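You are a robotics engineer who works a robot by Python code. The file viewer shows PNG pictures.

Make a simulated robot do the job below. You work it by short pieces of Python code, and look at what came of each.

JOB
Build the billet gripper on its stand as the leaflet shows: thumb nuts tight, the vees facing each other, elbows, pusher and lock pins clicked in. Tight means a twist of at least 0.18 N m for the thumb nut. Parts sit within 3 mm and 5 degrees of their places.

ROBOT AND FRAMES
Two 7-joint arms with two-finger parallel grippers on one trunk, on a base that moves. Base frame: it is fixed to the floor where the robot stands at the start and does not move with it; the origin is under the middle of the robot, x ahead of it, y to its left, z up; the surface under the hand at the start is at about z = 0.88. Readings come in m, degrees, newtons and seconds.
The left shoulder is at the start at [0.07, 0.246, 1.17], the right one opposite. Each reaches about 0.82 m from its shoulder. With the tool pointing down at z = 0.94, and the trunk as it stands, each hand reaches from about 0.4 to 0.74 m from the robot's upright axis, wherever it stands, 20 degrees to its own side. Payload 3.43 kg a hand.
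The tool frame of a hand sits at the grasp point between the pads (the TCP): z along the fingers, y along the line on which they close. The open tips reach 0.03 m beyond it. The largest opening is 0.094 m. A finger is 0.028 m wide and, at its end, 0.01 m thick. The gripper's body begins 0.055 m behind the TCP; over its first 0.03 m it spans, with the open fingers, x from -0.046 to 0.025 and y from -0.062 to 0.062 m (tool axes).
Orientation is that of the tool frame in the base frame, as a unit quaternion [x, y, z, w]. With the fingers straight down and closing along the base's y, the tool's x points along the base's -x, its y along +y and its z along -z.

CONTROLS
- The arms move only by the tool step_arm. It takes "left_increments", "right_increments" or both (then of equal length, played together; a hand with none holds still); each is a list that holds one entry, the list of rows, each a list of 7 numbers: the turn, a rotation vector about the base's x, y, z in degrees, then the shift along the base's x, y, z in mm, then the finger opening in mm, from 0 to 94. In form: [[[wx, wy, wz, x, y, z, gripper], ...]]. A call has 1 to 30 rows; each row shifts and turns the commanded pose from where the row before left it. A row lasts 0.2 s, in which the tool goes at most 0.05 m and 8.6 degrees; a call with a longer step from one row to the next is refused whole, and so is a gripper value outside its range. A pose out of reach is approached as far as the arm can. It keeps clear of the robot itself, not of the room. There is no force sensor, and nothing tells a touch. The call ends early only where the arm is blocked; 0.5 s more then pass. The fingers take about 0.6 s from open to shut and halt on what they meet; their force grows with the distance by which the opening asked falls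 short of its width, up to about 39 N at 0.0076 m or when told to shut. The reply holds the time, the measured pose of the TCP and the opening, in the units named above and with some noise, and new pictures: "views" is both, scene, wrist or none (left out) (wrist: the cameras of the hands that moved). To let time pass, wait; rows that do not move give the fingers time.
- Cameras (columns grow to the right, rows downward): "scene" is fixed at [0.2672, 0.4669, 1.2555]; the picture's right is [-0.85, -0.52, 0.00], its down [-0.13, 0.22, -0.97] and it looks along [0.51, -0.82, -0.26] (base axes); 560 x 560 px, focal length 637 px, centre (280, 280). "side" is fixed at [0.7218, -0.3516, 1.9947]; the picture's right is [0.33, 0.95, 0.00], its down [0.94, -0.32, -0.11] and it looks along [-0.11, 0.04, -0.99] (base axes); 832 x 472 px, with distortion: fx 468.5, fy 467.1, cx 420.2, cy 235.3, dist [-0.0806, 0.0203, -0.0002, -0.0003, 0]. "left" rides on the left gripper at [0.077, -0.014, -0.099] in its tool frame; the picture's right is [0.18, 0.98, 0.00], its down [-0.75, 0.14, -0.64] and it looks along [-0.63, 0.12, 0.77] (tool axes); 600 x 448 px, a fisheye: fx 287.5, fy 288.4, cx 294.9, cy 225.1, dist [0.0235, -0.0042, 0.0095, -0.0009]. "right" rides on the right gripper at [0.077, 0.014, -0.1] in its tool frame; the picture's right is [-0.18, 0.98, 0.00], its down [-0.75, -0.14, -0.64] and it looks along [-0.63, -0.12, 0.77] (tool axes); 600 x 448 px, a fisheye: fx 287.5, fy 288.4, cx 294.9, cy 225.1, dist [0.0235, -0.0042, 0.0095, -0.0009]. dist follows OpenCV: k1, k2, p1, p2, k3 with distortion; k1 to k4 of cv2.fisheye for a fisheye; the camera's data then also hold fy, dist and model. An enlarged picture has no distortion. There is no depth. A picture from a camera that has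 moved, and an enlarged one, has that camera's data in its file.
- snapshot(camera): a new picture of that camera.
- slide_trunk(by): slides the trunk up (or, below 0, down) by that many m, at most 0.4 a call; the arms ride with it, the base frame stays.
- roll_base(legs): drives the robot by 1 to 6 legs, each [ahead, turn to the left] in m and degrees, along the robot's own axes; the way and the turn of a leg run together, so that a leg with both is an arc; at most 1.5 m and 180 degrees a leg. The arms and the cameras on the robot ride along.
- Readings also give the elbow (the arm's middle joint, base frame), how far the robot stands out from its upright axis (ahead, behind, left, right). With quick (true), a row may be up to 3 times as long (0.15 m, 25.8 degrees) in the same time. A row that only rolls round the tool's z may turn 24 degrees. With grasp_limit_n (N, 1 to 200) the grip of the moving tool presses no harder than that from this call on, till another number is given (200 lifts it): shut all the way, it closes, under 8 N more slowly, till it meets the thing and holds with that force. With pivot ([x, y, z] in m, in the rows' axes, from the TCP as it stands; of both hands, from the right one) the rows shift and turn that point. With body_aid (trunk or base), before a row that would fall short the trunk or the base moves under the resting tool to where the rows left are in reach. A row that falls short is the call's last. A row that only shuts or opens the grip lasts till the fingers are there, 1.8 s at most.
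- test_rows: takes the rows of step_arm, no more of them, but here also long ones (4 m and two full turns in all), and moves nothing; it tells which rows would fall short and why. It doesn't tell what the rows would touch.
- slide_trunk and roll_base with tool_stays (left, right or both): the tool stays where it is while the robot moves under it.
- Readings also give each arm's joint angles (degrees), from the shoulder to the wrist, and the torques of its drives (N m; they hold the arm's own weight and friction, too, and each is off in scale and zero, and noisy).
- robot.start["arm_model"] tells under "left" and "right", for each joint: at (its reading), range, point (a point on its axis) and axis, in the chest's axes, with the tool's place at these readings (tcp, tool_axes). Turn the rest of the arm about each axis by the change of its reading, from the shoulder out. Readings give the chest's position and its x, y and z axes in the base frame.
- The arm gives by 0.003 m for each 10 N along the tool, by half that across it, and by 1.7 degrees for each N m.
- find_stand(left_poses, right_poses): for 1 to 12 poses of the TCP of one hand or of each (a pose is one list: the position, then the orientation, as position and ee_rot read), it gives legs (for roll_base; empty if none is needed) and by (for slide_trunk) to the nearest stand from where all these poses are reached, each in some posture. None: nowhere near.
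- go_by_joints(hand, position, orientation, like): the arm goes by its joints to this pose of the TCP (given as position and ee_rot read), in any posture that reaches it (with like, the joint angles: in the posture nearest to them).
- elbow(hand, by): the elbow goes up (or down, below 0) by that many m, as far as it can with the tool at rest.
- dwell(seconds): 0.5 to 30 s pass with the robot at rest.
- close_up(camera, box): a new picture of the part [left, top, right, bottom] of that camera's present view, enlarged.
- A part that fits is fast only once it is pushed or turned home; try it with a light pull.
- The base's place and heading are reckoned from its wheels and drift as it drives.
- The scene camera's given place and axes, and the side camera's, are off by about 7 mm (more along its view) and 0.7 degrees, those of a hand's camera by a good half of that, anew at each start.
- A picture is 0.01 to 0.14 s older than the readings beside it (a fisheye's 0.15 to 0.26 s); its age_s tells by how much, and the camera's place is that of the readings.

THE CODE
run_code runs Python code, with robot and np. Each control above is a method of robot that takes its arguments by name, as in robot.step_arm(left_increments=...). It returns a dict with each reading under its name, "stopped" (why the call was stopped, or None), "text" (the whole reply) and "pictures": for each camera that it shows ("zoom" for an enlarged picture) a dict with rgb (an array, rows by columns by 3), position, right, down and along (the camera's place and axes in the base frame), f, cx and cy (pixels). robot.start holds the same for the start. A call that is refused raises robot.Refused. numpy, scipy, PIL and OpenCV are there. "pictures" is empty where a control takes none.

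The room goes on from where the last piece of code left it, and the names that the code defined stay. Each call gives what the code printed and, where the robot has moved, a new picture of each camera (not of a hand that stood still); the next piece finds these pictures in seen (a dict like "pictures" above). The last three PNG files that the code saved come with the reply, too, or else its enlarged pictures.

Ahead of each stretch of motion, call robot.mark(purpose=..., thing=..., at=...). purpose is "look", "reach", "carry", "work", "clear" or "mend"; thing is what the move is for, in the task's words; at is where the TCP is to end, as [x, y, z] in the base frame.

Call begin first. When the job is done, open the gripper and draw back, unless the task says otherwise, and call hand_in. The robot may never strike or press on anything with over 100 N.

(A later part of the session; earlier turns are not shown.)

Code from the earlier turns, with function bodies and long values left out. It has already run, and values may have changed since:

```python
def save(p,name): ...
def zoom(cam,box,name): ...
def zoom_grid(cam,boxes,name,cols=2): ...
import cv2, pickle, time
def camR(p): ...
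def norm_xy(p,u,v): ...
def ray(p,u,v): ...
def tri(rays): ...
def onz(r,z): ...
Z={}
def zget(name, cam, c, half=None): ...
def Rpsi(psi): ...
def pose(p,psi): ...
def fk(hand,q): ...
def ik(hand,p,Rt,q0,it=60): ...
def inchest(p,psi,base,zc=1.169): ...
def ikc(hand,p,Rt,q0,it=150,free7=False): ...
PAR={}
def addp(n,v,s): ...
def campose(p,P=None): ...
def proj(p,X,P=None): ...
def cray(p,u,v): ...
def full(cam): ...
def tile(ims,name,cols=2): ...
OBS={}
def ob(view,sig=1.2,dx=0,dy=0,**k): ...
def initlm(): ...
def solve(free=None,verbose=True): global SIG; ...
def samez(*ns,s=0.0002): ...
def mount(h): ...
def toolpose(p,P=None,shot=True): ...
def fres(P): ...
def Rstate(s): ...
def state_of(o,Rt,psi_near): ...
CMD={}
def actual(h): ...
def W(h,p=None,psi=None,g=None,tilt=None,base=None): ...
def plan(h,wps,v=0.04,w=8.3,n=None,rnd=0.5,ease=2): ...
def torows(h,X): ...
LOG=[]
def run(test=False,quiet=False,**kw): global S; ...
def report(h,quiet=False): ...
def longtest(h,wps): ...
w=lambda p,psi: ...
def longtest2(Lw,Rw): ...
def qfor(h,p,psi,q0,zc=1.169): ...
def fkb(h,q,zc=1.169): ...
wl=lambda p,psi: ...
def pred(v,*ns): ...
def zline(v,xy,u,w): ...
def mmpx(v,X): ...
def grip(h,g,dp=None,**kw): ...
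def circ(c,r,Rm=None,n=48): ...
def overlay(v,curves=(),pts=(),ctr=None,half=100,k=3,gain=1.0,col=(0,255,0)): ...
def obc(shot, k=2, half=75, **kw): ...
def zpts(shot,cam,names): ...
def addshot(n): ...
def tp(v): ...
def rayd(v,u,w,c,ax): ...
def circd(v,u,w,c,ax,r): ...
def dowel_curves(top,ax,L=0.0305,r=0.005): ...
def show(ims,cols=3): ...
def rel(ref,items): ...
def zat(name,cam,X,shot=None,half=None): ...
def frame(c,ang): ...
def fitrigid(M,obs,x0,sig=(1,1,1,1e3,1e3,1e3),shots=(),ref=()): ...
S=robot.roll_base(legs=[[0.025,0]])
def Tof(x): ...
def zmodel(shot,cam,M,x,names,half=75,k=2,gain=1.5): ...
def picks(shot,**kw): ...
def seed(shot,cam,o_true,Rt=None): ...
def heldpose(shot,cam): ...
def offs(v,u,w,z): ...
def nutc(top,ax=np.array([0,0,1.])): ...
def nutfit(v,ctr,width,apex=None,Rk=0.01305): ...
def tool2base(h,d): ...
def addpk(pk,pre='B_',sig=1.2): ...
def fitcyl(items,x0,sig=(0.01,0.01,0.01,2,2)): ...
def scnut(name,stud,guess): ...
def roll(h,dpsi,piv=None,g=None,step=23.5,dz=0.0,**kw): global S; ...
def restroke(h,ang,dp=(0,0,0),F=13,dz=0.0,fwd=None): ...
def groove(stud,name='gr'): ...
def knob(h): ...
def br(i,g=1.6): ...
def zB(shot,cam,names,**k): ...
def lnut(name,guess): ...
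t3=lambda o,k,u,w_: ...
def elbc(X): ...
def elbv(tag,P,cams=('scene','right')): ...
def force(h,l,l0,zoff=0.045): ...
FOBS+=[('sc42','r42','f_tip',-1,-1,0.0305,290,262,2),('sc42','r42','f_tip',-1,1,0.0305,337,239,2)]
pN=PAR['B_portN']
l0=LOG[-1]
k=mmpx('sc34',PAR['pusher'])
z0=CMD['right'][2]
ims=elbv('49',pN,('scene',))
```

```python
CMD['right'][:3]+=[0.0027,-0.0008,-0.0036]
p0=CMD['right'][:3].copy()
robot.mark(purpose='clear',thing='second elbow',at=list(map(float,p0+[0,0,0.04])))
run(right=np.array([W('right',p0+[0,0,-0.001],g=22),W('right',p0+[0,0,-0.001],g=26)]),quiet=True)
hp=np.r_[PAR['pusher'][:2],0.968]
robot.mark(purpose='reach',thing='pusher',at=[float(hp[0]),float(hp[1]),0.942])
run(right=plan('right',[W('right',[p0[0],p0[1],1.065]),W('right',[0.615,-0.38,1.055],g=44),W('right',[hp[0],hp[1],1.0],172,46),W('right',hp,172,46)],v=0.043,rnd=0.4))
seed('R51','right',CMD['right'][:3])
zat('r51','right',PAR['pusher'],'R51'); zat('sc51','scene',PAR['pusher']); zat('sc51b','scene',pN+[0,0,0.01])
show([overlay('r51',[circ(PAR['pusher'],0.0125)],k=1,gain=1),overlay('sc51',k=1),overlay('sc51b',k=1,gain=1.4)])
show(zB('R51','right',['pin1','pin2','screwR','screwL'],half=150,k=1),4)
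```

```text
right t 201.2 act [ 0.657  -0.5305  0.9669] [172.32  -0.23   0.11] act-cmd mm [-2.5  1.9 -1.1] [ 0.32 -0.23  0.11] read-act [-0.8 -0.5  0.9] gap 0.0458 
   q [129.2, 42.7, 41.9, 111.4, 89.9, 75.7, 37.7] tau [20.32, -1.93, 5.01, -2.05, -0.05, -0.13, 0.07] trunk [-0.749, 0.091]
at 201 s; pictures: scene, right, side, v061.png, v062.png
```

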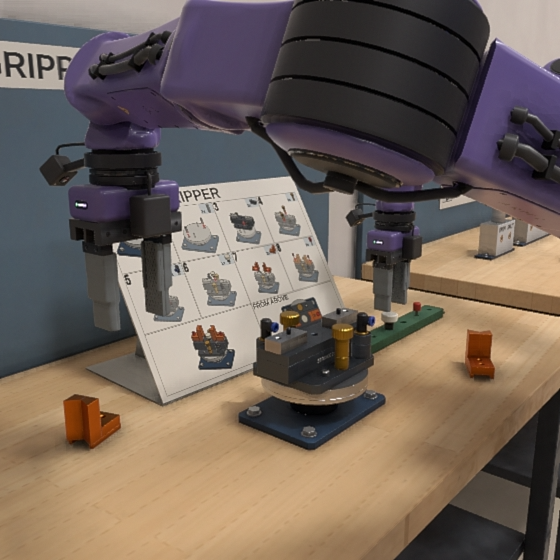

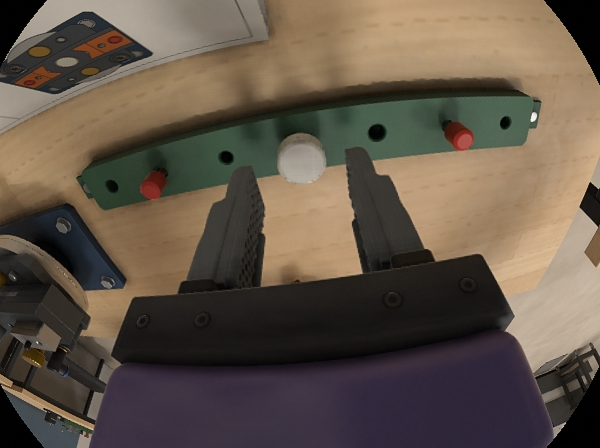

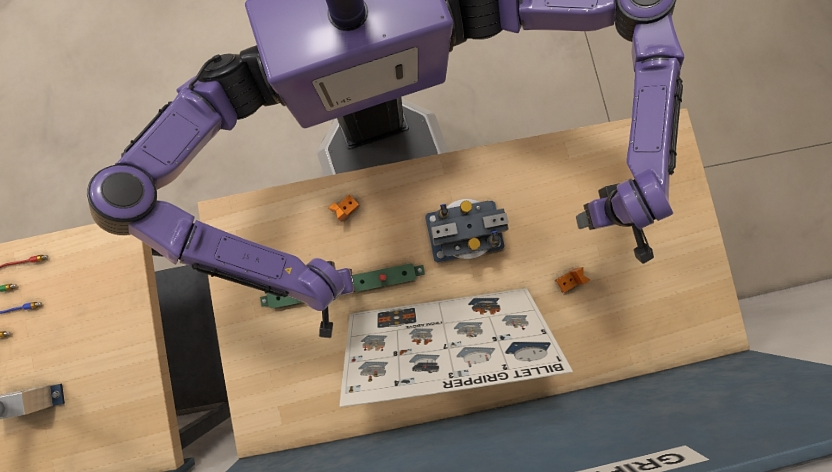

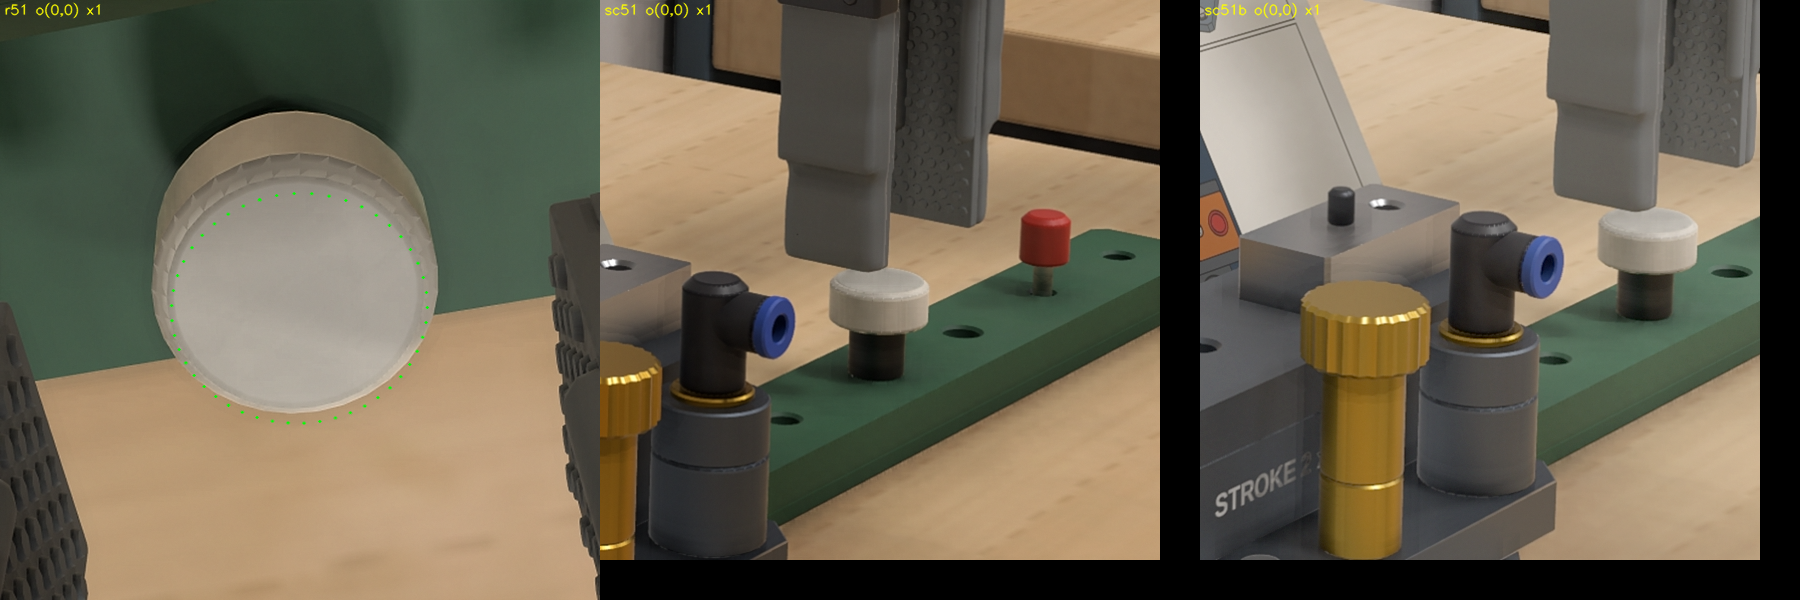

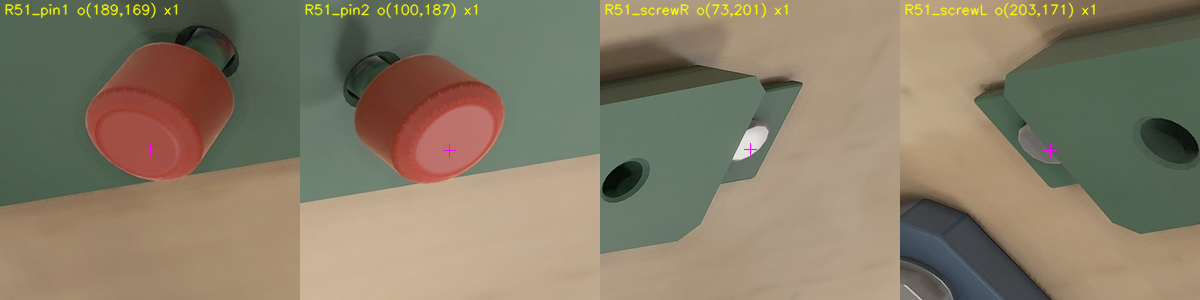

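```python
addpk(picks('R51',pin1=(138,144),pin2=(153,140))); OBS[('r51','pusher')]=(296,294,1.5)
FOBS+=[('sc51','r51','f_tip',-1,-1,0.0458,287,268,2),('sc51','r51','f_tip',-1,1,0.0458,367,226,2)]
solve(free=['R51'],verbose=False); print(fres(PAR)[-2:].round(1))
def sync(v):
    h=Z[v]['cam']; o,R=tp(v); print('true-cmd',((o-CMD[h][:3])*1000).round(1)); CMD[h][:3]=o; return o,R
o,R=sync('r51')
d=offs('r51',296,294,PAR['pusher'][2])+tool2base('right',[0,0.4,0])
tgt=np.r_[o[:2]+d[:2],0.9415]
run(right=plan('right',[W('right',np.r_[tgt[:2],tgt[2]+0.016],g=42),W('right',tgt,g=38)],v=0.012),quiet=True)
l0=LOG[-1]; grip('right',0); print(force('right',LOG[-1],l0,0.025))
pC=PAR['B_bctr']; hov=np.r_[pC[:2]+[0.0005,0],0.9852+0.008+0.012+0.0445]
p0=CMD['right'][:3].copy()
robot.mark(purpose='carry',thing='pusher',at=[float(hov[0]),float(hov[1]),1.03])
X=plan('right',[W('right',p0+[0,0,0.03]),W('right',[p0[0],p0[1]+0.04,1.045]),W('right',[0.64,-0.37,1.088]),W('right',[hov[0],hov[1],1.088]),W('right',hov)],v=0.04,rnd=0.4)
run(right=X)
seed('R52','right',CMD['right'][:3])
c=pC+[0,0,0.01]
zat('r52','right',c,'R52'); zat('l52','left',c,'L37'); zat('sc52','scene',c)
show([overlay('r52',k=1,gain=1.3),overlay('l52',ctr=c,half=100,k=3,gain=1.5),overlay('sc52',ctr=c,half=100,k=3,gain=1.5)],3)
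```

```text
[[ 0.7 -1.7]
 [ 2.7 -0.3]]
r51 tool [ 0.6576 -0.532   0.9672] [172.36  -0.46   0.13] vs camera reading mm [ 0.6 -1.5  0.2]
true-cmd [-1.9  0.4 -0.8]
r51 offset base mm [ 2.7 -0.3  0. ] tool [ 2.7 -0.1 -0. ] tool z 0.9672 mm/px 0.0965
right t 203.0 act [ 0.6594 -0.5328  0.9439] [172.36  -0.1   -0.37] act-cmd mm [-0.8 -0.1  2.4] [ 0.36 -0.1  -0.37] read-act [-0.6 -1.1  0.2] gap 0.0265 
   q [126.1, 42.5, 41.3, 110.7, 88.4, 72.4, 39.4] tau [21.41, -1.37, 4.81, -1.82, -0.04, -0.07, 0.0] trunk [-0.749, 0.091]
[-0.5 -0.6  1.1]
right t 206.2 act [ 0.6351 -0.2162  1.0513] [172.25  -0.02  -0.06] act-cmd mm [ 2.2 -1.4  1.6] [ 0.25 -0.02 -0.06] read-act [-0.5  1.3  1.2] gap 0.0265 
   q [123.7, -5.4, 65.2, 78.6, 104.5, 87.7, 52.0] tau [21.18, 3.72, 4.35, -4.78, 0.02, 0.03, 0.0] trunk [-0.749, 0.091]
at 206 s; pictures: scene, right, side, v063.png
```

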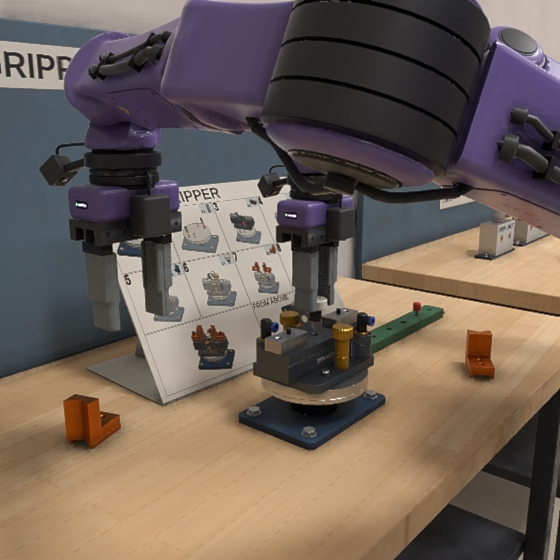

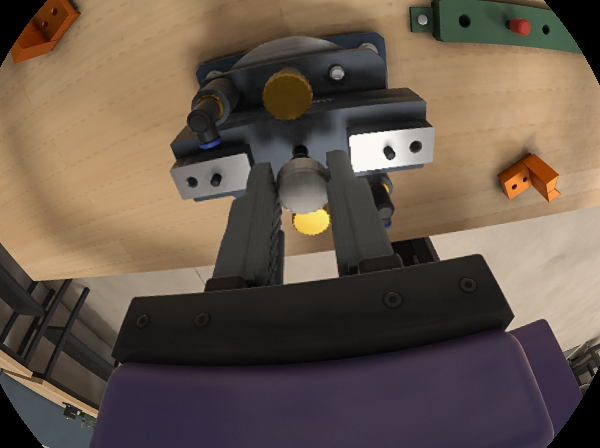

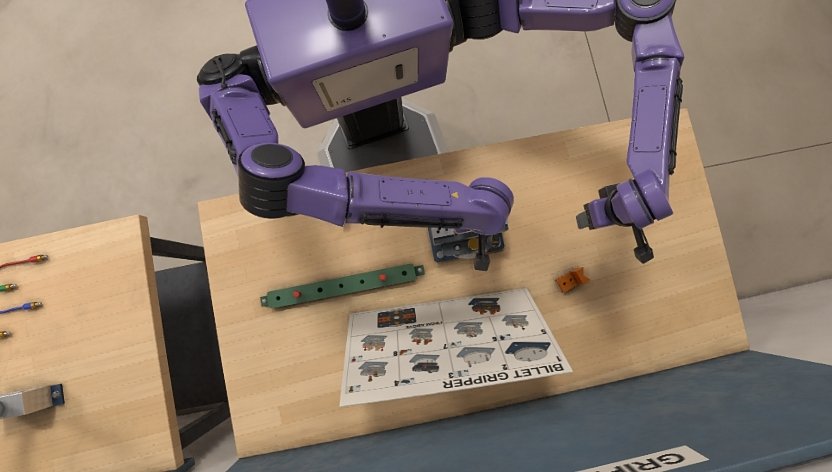

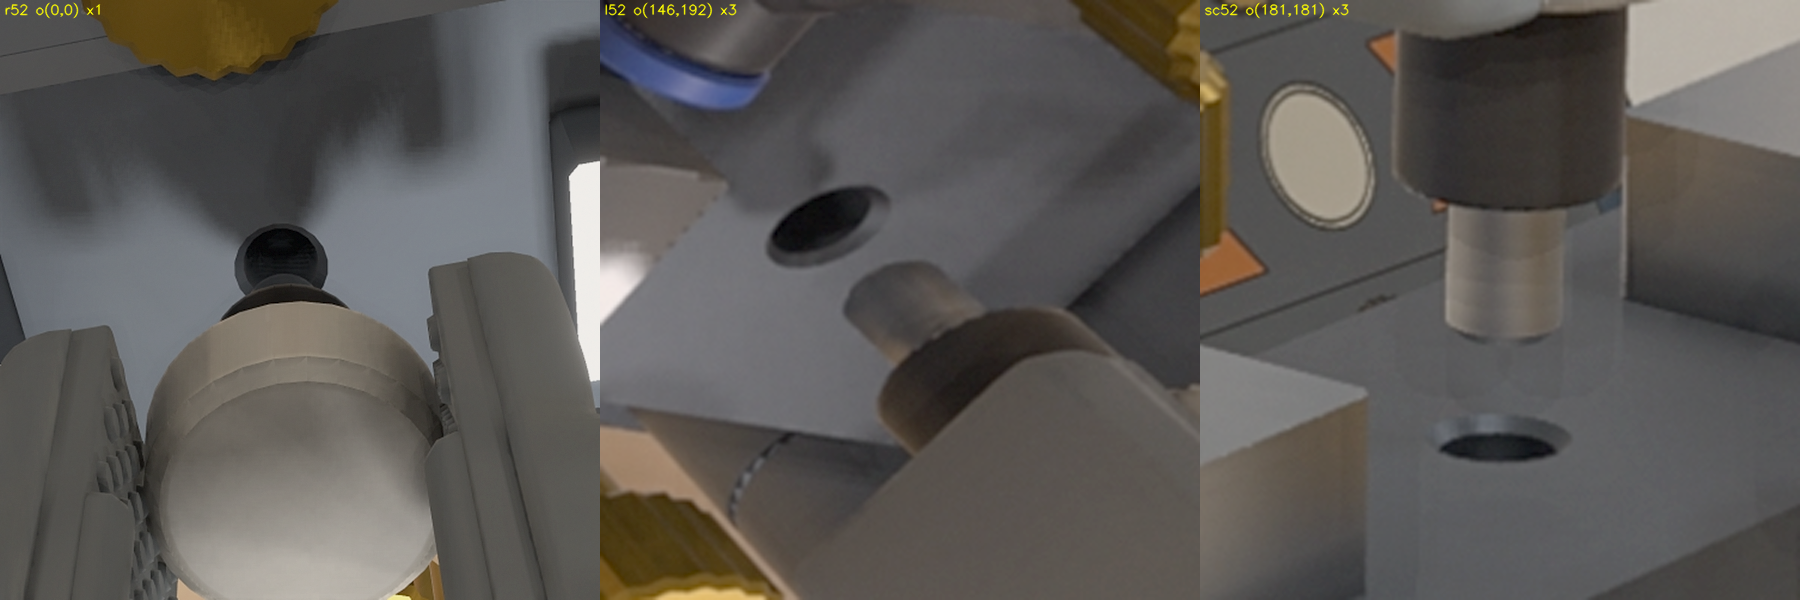

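```python
its=[('sc52',t3((181,181),3,299,438),t3((181,181),3,303.5,331)),('r52',(281,266),(285,305)),('l52',t3((146,192),3,229,226),t3((146,192),3,291,290))]
for i,j in ((0,1),(0,2),(1,2)): X=rel(pC,[its[i],its[j]])
X=rel(pC,its)
```

```text
rel mm [-0.5  0.   8. ] miss [0.2 0.2]
rel mm [-0.4 -0.1  8.2] miss [0.33 0.33]
rel mm [-0.4 -0.1  8.5] miss [0.01 0.01]
rel mm [-0.4 -0.1  8.2] miss [0.37 0.11 0.3 ]
at 206 s; pictures: none, as the robot has not moved
```

```python
l0=LOG[-1]; zh=CMD['right'][2]
p0=CMD['right'][:3]+[0.0004,0.0001,0]
run(right=plan('right',[W('right',p0+[0,0,-0.003]),W('right',p0+[0,0,-0.0252])],v=0.005))
print(force('right',LOG[-1],l0))
def scv(name,c,cur=()):
    zat(name,'scene',c); return overlay(name,cur,ctr=c,half=100,k=3,gain=1.5)
show([scv('sc53',pC+[0,0,0.01],[circ(pC,0.0075)])])
```

```text
right t 208.1 act [ 0.6361 -0.2151  1.0327] [172.23  -0.33  -0.37] act-cmd mm [ 2.7 -0.4  8.2] [ 0.23 -0.33 -0.37] read-act [-1.1 -0.6 -0.7] gap 0.0265 
   q [121.9, -6.1, 64.3, 78.8, 103.6, 85.7, 53.6] tau [11.57, 0.52, 2.72, 0.68, 0.73, -0.08, 0.12] trunk [-0.749, 0.091]
[ -2.5   3.3 -16.7]
at 208 s; pictures: scene, right, side, v064.png
```

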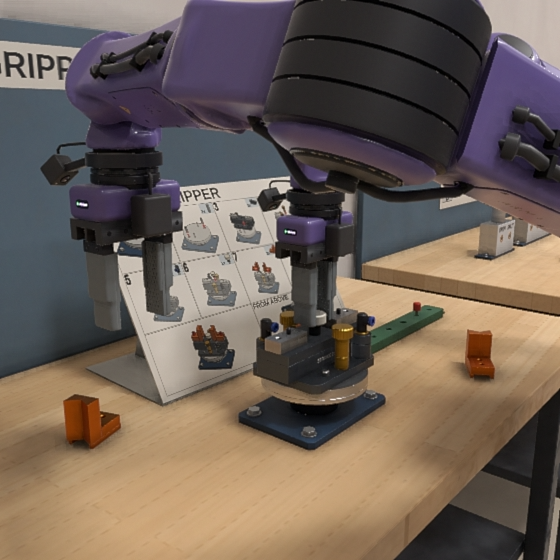

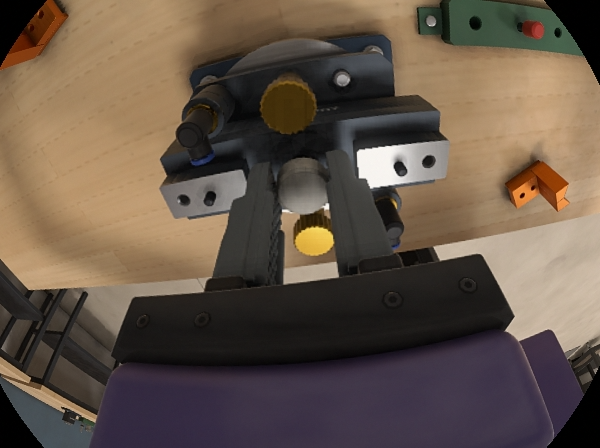

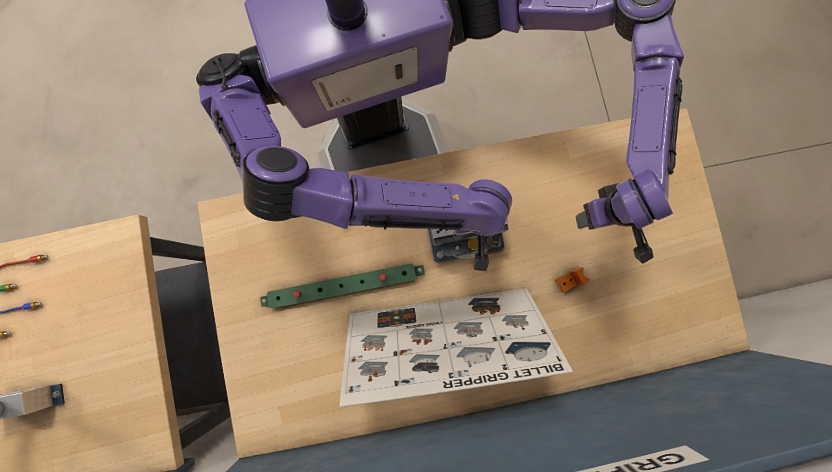

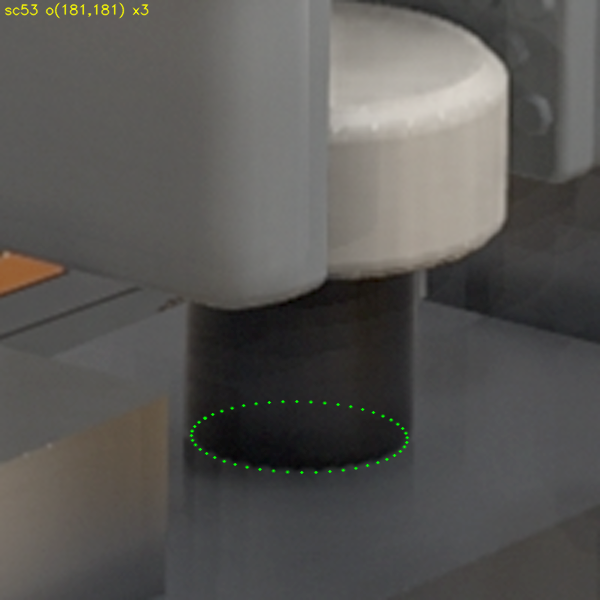

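```python
robot.mark(purpose='work',thing='pusher (light pull to try the click)',at=list(map(float,CMD['right'][:3]+[0,0,0.0075])))
run(right=plan('right',[W('right',CMD['right'][:3]+[0.0003,0,0.0074])],v=0.003)); print(force('right',LOG[-1],l0))
show([scv('sc54',pC+[0,0,0.01],[circ(pC,0.0075)])])
for J in 'AB':
    P_={k:PAR['j'+J+k] for k in ('t1','t2','b1','b2','hi','ho')}; print(J,P_)
```

```text
right t 209.4 act [ 0.6362 -0.2152  1.0327] [172.25  -0.29  -0.29] act-cmd mm [ 2.6 -0.5  0.8] [ 0.25 -0.29 -0.29] read-act [-1.2 -0.5 -0.7] gap 0.0265 
   q [122.0, -6.0, 64.4, 78.9, 103.6, 85.8, 53.6] tau [21.69, 3.1, 5.51, -4.0, 0.36, -0.36, 0.07] trunk [-0.749, 0.091]
[-0.6  3.1 -0.1]
A {'t1': array([0.8018, 0.006 , 0.935 ]), 't2': array([0.8348, 0.0122, 0.9349]), 'b1': array([ 0.8046, -0.0134,  0.935 ]), 'b2': array([ 0.8389, -0.0077,  0.9348]), 'hi': array([ 0.8238, -0.0189,  0.897 ]), 'ho': array([ 0.8271, -0.0371,  0.8969])}
B {'t1': array([ 0.483 , -0.4996,  0.9349]), 't2': array([ 0.5138, -0.4862,  0.9349]), 'b1': array([ 0.475 , -0.4811,  0.9349]), 'b2': array([ 0.5058, -0.4681,  0.9348]), 'hi': array([ 0.487 , -0.4671,  0.897 ]), 'ho': array([ 0.4799, -0.4506,  0.897 ])}
at 209 s; pictures: scene, side, v065.png
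```

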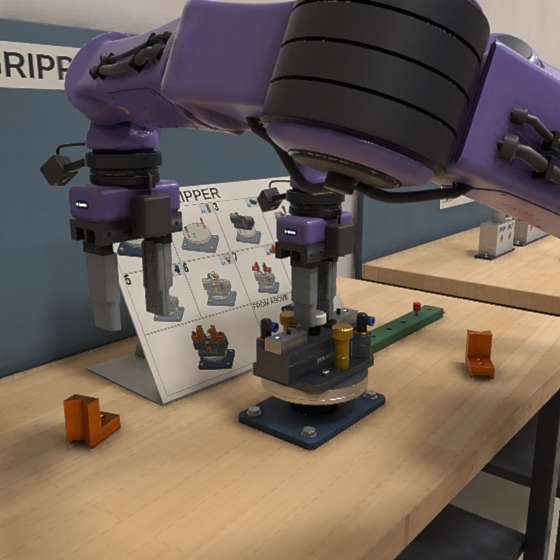

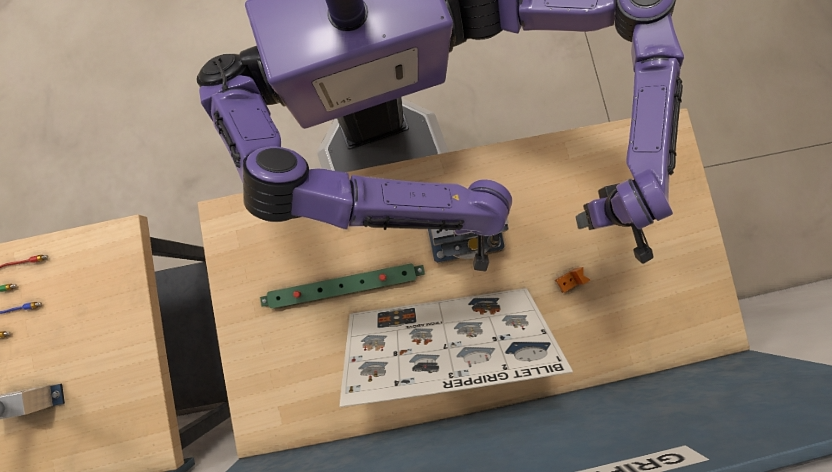

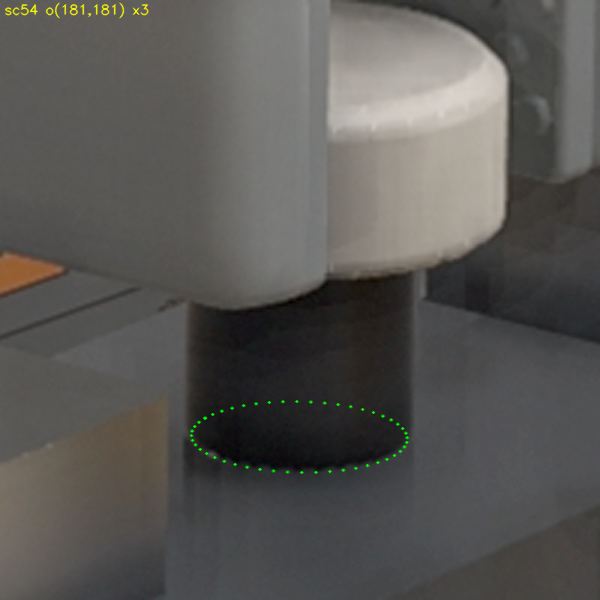

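```python
run(right=np.array([W('right',CMD['right'][:3]+[0,-0.0003,0.0013])])); print(force('right',LOG[-1],l0))
show([scv('sc55',pC+[0,0,0.01],[circ(pC,0.0075)])])
```

```text
right t 209.7 act [ 0.6362 -0.2152  1.0326] [172.24  -0.3   -0.26] act-cmd mm [ 2.5 -0.2 -0.6] [ 0.24 -0.3  -0.26] read-act [-1.1 -0.5 -0.6] gap 0.0265 
   q [121.9, -6.0, 64.4, 78.9, 103.5, 85.8, 53.6] tau [23.42, 3.22, 5.91, -4.74, 0.39, -0.2, -0.02] trunk [-0.749, 0.091]
[-0.9  2.3  2.9]
at 210 s; pictures: scene, side, v066.png
```

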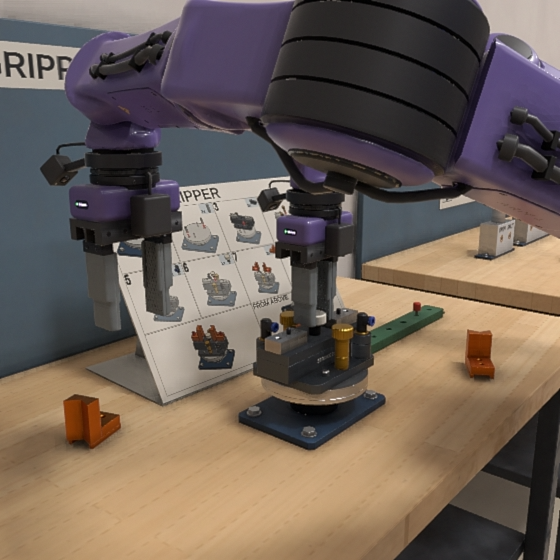

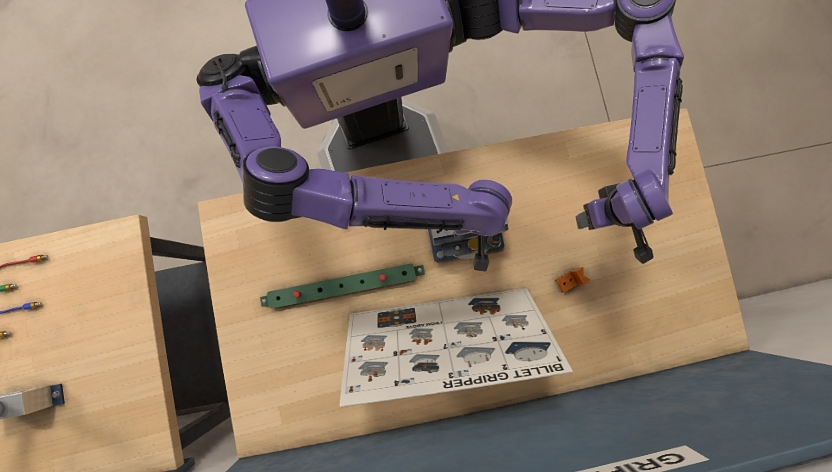

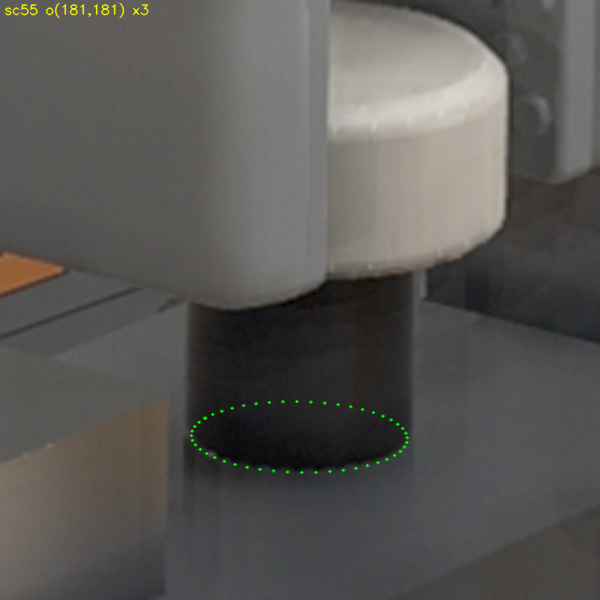

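```python
# jaw model: origin at the inner hole on the underside of the skids, x towards the vee
def jawframe(J):
    P_={k:PAR['j'+J+k] for k in ('t1','t2','b1','b2','hi','ho')}
    d=(P_['t1']+P_['t2']+P_['b1']+P_['b2'])/4-P_['ho']; e=(P_['t2']-P_['t1'])+(P_['b2']-P_['b1'])
    a1=np.degrees(np.arctan2(d[1],d[0])); a2=np.degrees(np.arctan2(e[1],e[0]))+(90 if J=='A' else -90)
    c,R=frame(np.r_[P_['hi'][:2],0.8793],(a1+a2)/2); print(J,a1,a2,{k:(R.T@(v-c)*1000).round(1).tolist() for k,v in P_.items()})
    return np.r_[c,(a1+a2)/2,0,0]
xA=jawframe('A'); xJB=jawframe('B')
JM={k:np.array(v)/1000 for k,v in dict(hi=(0,0,17.7),ho=(-18,0,17.7),tL=(28.2,16.8,55.6),tR=(28.2,-16.8,55.6),bL=(8.2,17,55.6),bR=(8.2,-17,55.6)).items()}
zat('sd56b','side',PAR['jBhi']); zat('sd56a','side',PAR['jAhi']); zat('sc56b','scene',PAR['jBhi']+[0,0,0.01])
def jp(x): c,R=Tof(x); return [c+R@v for v in JM.values()]
show([overlay('sd56a',pts=jp(xA),ctr=PAR['jAhi'],half=150,k=2),overlay('sc56b',pts=jp(xJB),ctr=PAR['jBhi']+[0,0,0.01],half=150,k=2)])
c,R=Tof(xJB); gB=c+R@[0.018,0,0.0624]; psiB=xJB[3]+360; print(gB,psiB)
p0=CMD['right'][:3].copy(); w=lambda p,psi: W('right',p,psi,50,[0,0])
longtest('right',[w([p0[0],p0[1],1.075],172),w([0.55,-0.40,1.06],240),w(gB+[0,0,0.05],psiB),w(gB,psiB),w(gB+[0,0,0.1],psiB),w([0.637,-0.181,1.12],262),w([0.637,-0.181,1.057],262)])
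```

```text
A 100.97399426785388 100.01934160244828 {'t1': [28.5, 17.2, 55.7], 't2': [28.6, -16.4, 55.6], 'b1': [8.9, 17.9, 55.7], 'b2': [8.2, -16.8, 55.5], 'hi': [0.0, 0.0, 17.7], 'ho': [-18.5, 0.2, 17.6]}
B -66.32979272641792 -66.90073260299197 {'t1': [28.2, -16.6, 55.6], 't2': [28.2, 17.0, 55.6], 'b1': [8.1, -16.6, 55.6], 'b2': [8.4, 16.9, 55.5], 'hi': [0.0, 0.0, 17.7], 'ho': [-18.0, -0.0, 17.7]}
[ 0.4942 -0.4836  0.9417] 293.3847373352951
every row is in reach
at 210 s; pictures: scene, side, v067.png
```

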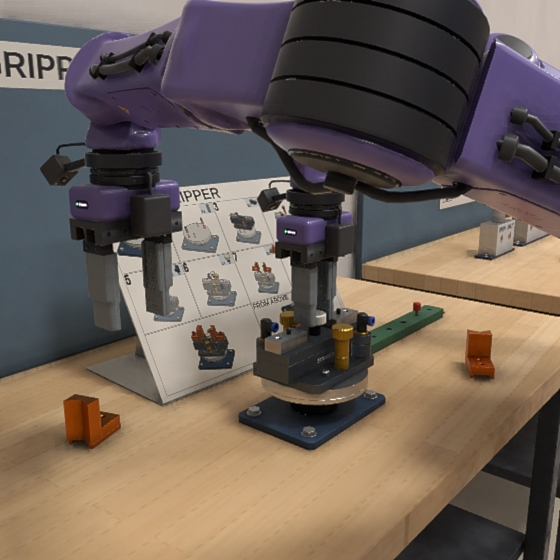

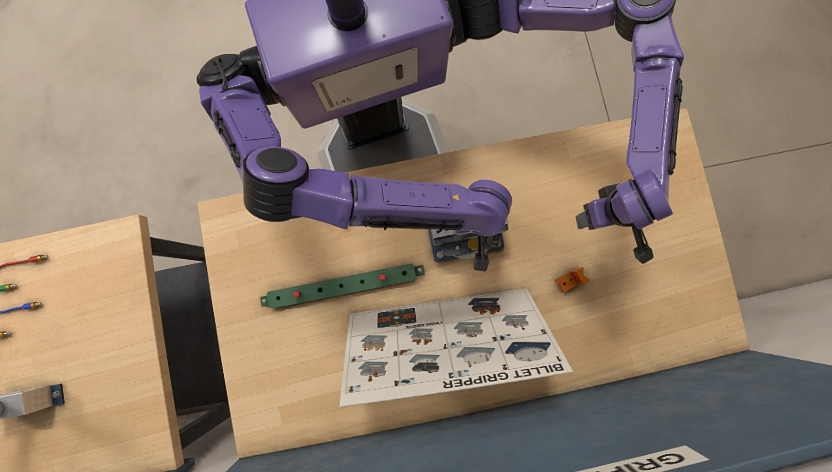

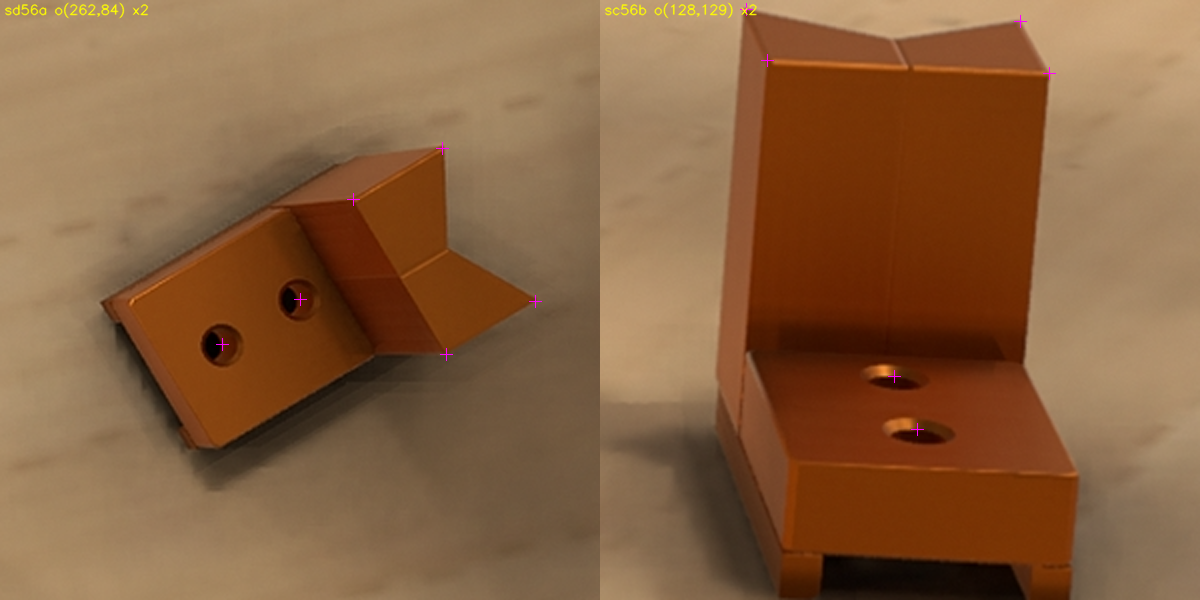

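```python
CMD['right'][:3]+=[0.0015,-0.0003,0.0012]
p0=CMD['right'][:3].copy()
robot.mark(purpose='clear',thing='pusher',at=list(map(float,p0+[0,0,0.04])))
run(right=np.array([W('right',g=36)]),quiet=True)
robot.mark(purpose='reach',thing='first vee jaw',at=list(map(float,gB)))
X=plan('right',[W('right',[p0[0],p0[1],1.072]),W('right',[0.55,-0.39,1.06],240,54),W('right',gB+[0,0,0.06],psiB-5,56),W('right',gB+[0,0,0.038],psiB,56)],v=0.04,rnd=0.4)
run(test=True,right=X); run(right=X)
seed('R57','right',CMD['right'][:3])
show(zmodel('R57','right',JM,xJB,['hi','ho','tL','tR','bL','bR'],half=100,k=1.5,gain=1.2),6)
```

```text
18 rows every row is in reach
right t 214.6 act [ 0.4937 -0.4824  0.9783] [293.44   0.19   0.02] act-cmd mm [-0.5  1.2 -1.4] [0.05 0.19 0.02] read-act [ 0.4 -0.4  1.8] gap 0.0555 
   q [135.8, 51.5, 47.5, 143.8, 81.5, 78.8, -57.1] tau [13.19, -2.17, 3.85, -1.22, -0.02, -0.1, 0.01] trunk [-0.749, 0.091]
at 215 s; pictures: scene, right, side, v068.png
```

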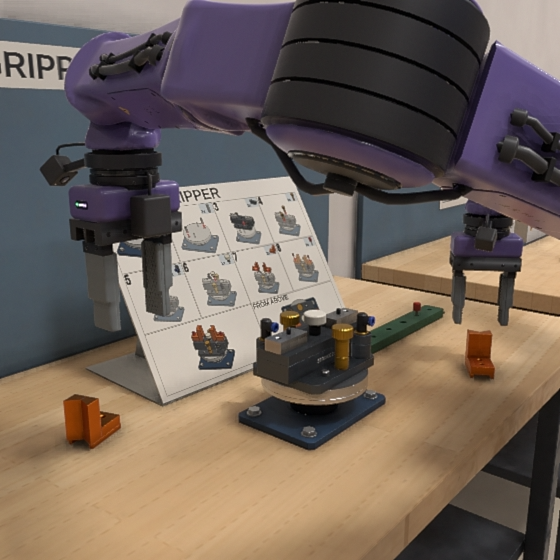

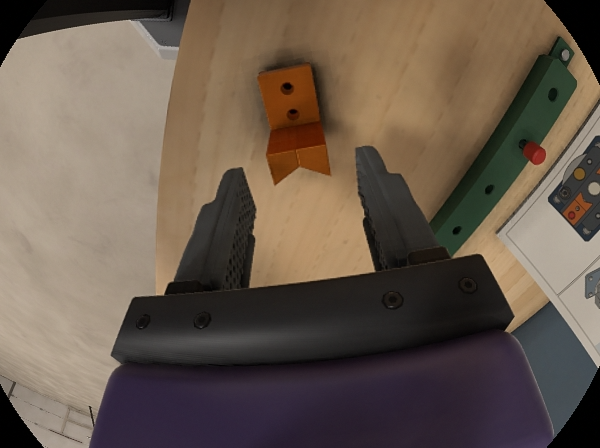

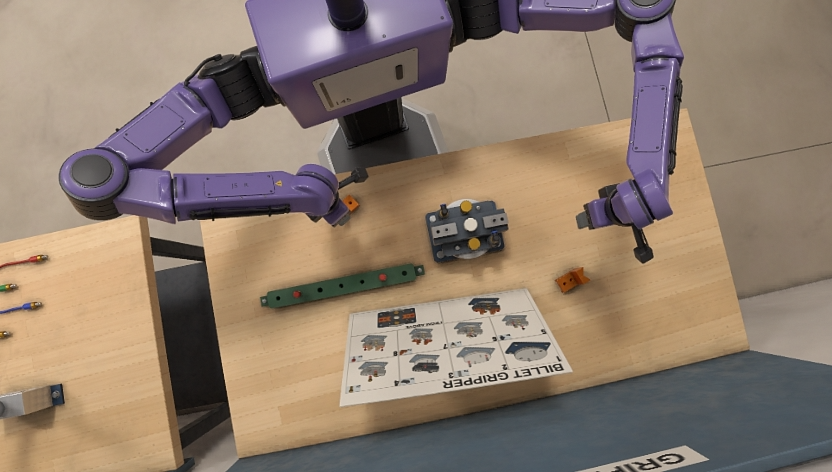

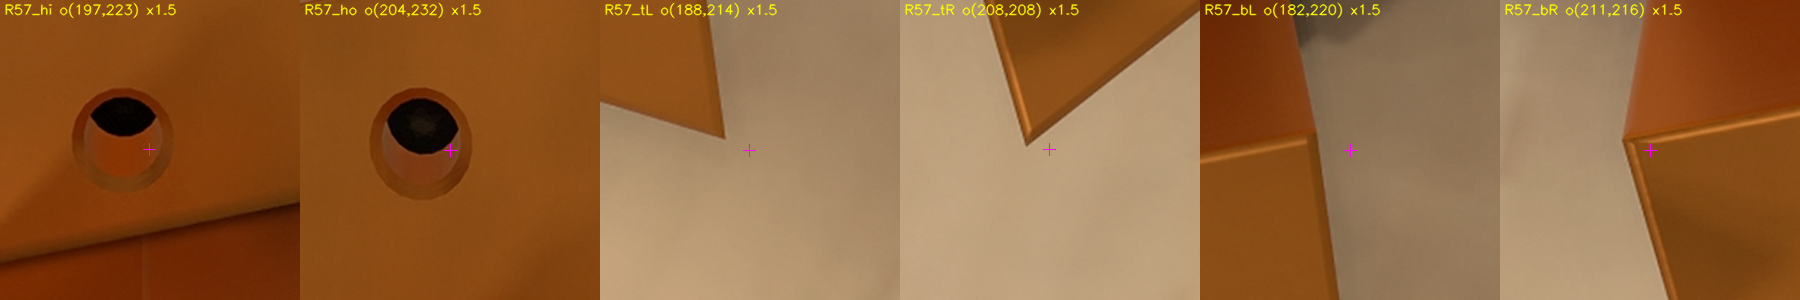

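```python
obs=picks('R57',hi=(123,140),ho=(121,143),tL=(125,138),tR=(127,145),bL=(113,133),bR=(125,140))
xf=fitrigid(JM,obs,xJB,sig=(.0007,.0007,.0002,1.0,.1,.1),shots=['R57'])
tp('R57_hi')
print(CMD['right'], S.keys())
from PIL import Image
for c in ['scene','side','right','left']:
    p=robot.snapshot(camera=c)['pictures'][c]
    globals()['snap_'+c]=p
Image.fromarray(snap_side['rgb']).save('a_side.png')
Image.fromarray(np.hstack([snap_left['rgb'],snap_right['rgb']])).save('a_hands.png')
Image.fromarray(snap_scene['rgb']).save('a_scene.png')
```

```text
fit [ 0.4868 -0.467   0.8793] [-65.62  -0.02  -0.01] +- [0.7 0.7 0.2] [0.23 0.1  0.1 ]
 res [0.3, 0.7, -0.0, -0.1, -0.1, -2.1, -0.4, -2.1, 4.3, 1.1, -2.2, 2.1]
R57_hi tool [ 0.4961 -0.4835  0.9802] [293.43   0.21   0.  ] vs camera reading mm [ 2.4 -1.1  1.8]
[  0.4942  -0.4836   0.9797 293.3847   0.       0.      56.    ] dict_keys(['stopped', 'text', 'clock', 'left_position', 'left_ee_rot', 'left_finger_gap', 'left_joint angles', 'left_joint torques', 'left_elbow', 'right_position', 'right_ee_rot', 'right_finger_gap', 'right_joint angles', 'right_joint torques', 'right_elbow', "right joints allow a turn about the tool's z of", 'trunk travel left (down, up)', 'robot x, y, heading', 'stands out', 'chest position', 'chest axes', 'pictures'])
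at 215 s; pictures: a_side.png, a_hands.png, a_scene.png
```

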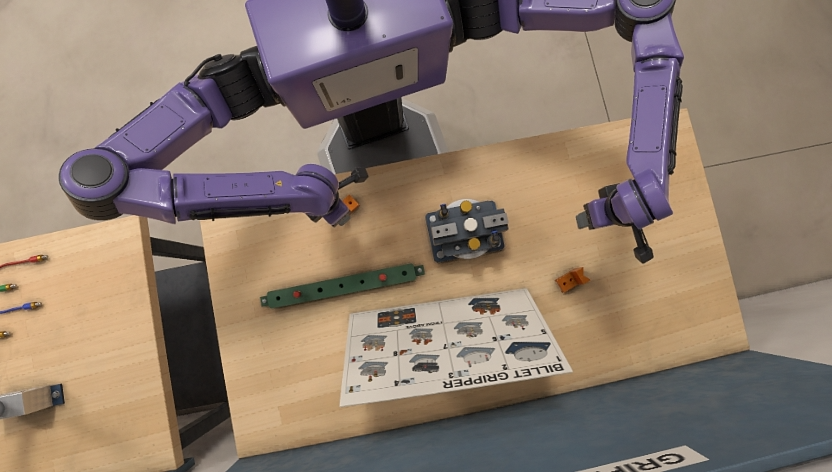

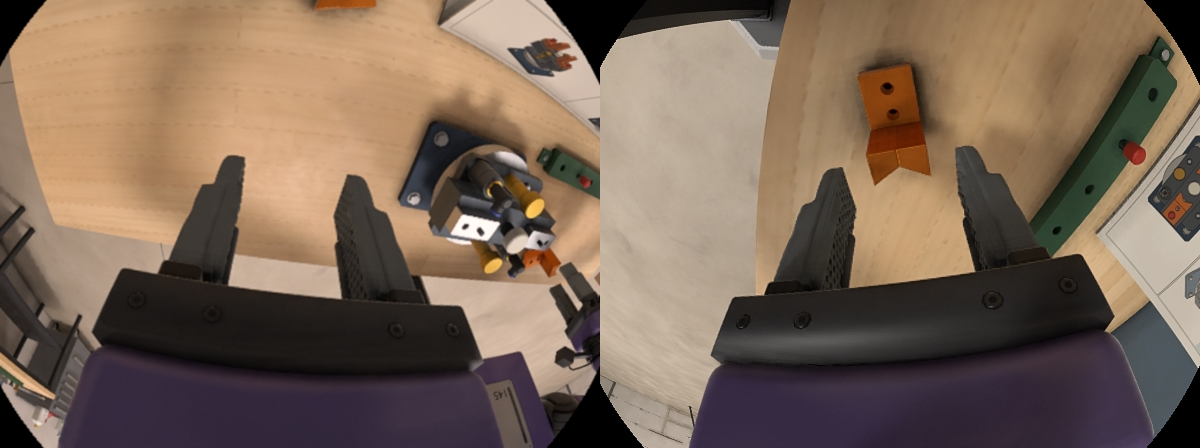

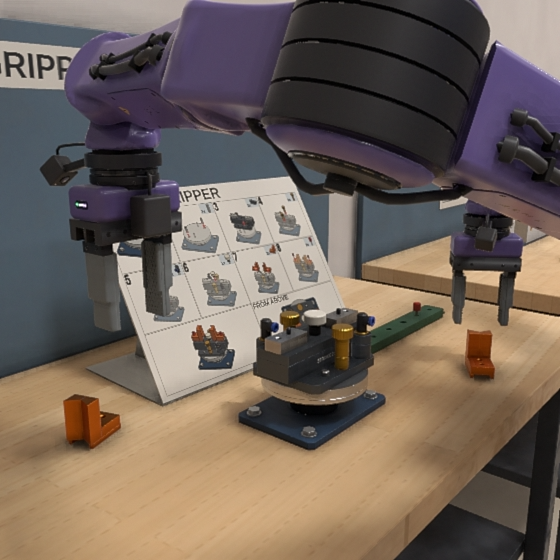

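```python
a=robot.close_up(camera='scene',box=[238,228,331,321])['pictures']['zoom']['rgb']
b=robot.close_up(camera='side',box=[340,295,460,365])['pictures']['zoom']['rgb']
c=robot.close_up(camera='scene',box=[170,300,263,393])['pictures']['zoom']['rgb']
Image.fromarray(np.hstack([a,c])).save('a1.png'); Image.fromarray(cv2.resize(b[::-1,::-1],None,fx=1.5,fy=1.5,interpolation=cv2.INTER_CUBIC)).save('a2.png')
```

```text
at 215 s; pictures: a1.png, a2.png
```

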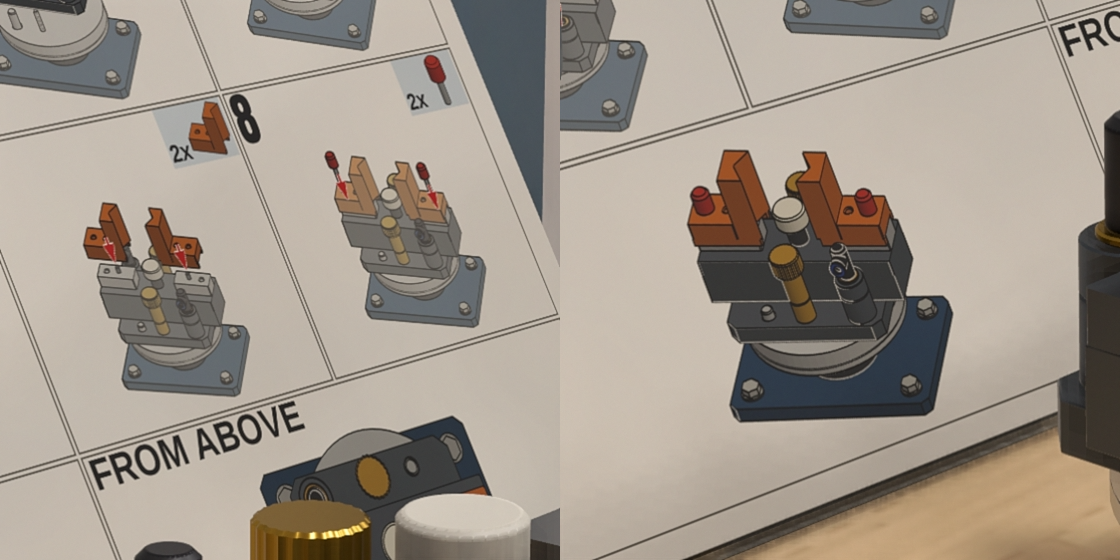

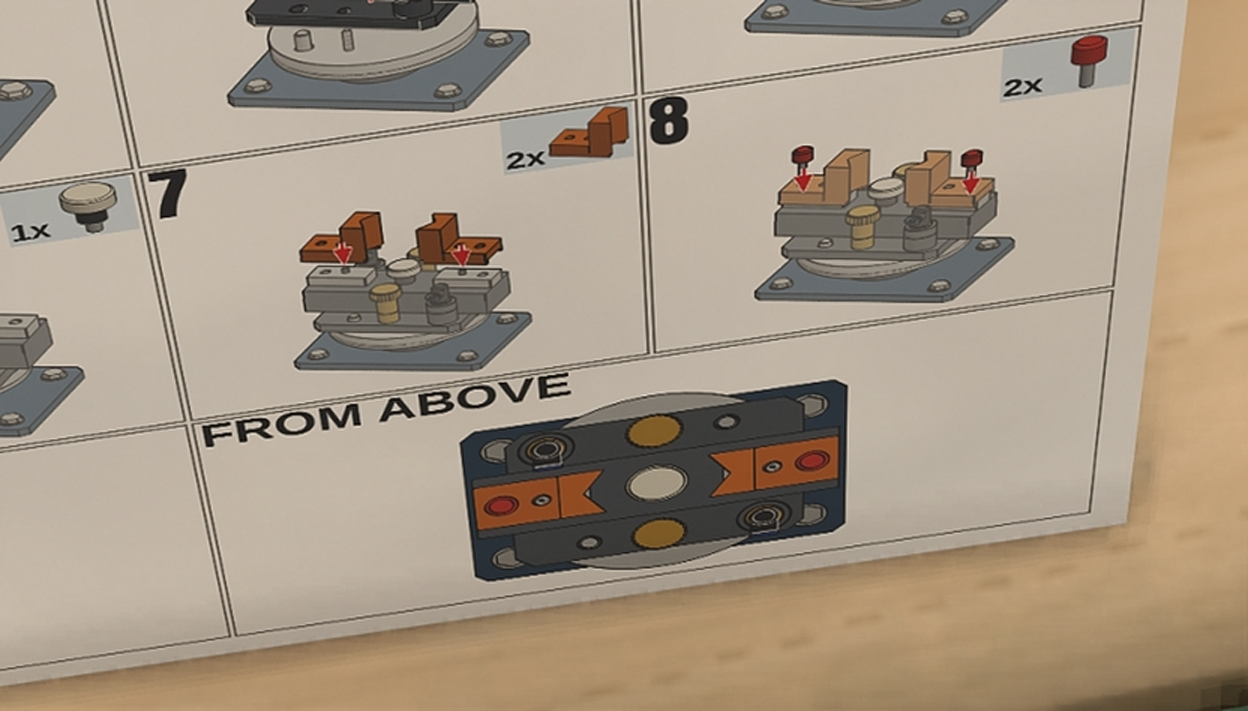

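```python
sync('R57_hi')
xJB=np.r_[xf[:3],-66.0,0,0]
c,R=Tof(xJB); gB=c+R@[0.018,0,0.0624]
gBm=gB+tool2base('right',[0,0.4,0])
print(gB,gBm)
robot.mark(purpose='reach',thing='first vee jaw',at=gBm.round(4).tolist())
w1=W('right',gBm+[0,0,0.02],psi=293.8,g=52); w2=W('right',gBm,psi=293.8,g=46)
X=plan('right',[w1,w2],v=0.02)
run(right=X)
lfree=LOG[-1]
grip('right',0)
print(force('right',LOG[-1],lfree))
```

```text
R57_hi tool [ 0.4961 -0.4835  0.9802] [293.43   0.21   0.  ] vs camera reading mm [ 2.4 -1.1  1.8]
true-cmd [1.9 0.1 0.5]
[ 0.4941 -0.4834  0.9417] [ 0.4945 -0.4833  0.9417]
right t 216.4 act [ 0.4918 -0.481   0.9412] [293.89   0.11   0.15] act-cmd mm [-2.7  2.2 -0.5] [0.09 0.11 0.15] read-act [ 0.7 -2.1  1.5] gap 0.0459 
   q [130.4, 49.0, 44.3, 143.8, 75.3, 73.4, -51.9] tau [13.77, -2.11, 4.07, -0.72, 0.07, -0.06, 0.04] trunk [-0.749, 0.091]
right t 217.1 act [ 0.4919 -0.4809  0.9412] [293.89   0.08   0.2 ] act-cmd mm [-2.6  2.4 -0.4] [0.09 0.08 0.2 ] read-act [ 0.6 -2.2  1.5] gap 0.0332 
   q [130.4, 49.0, 44.3, 143.8, 75.3, 73.5, -51.9] tau [13.88, -1.99, 3.76, -0.53, 0.08, -0.05, -0.01] trunk [-0.749, 0.091]
[-0.1 -0.1 -0.9]
at 217 s; pictures: scene, right, side
```

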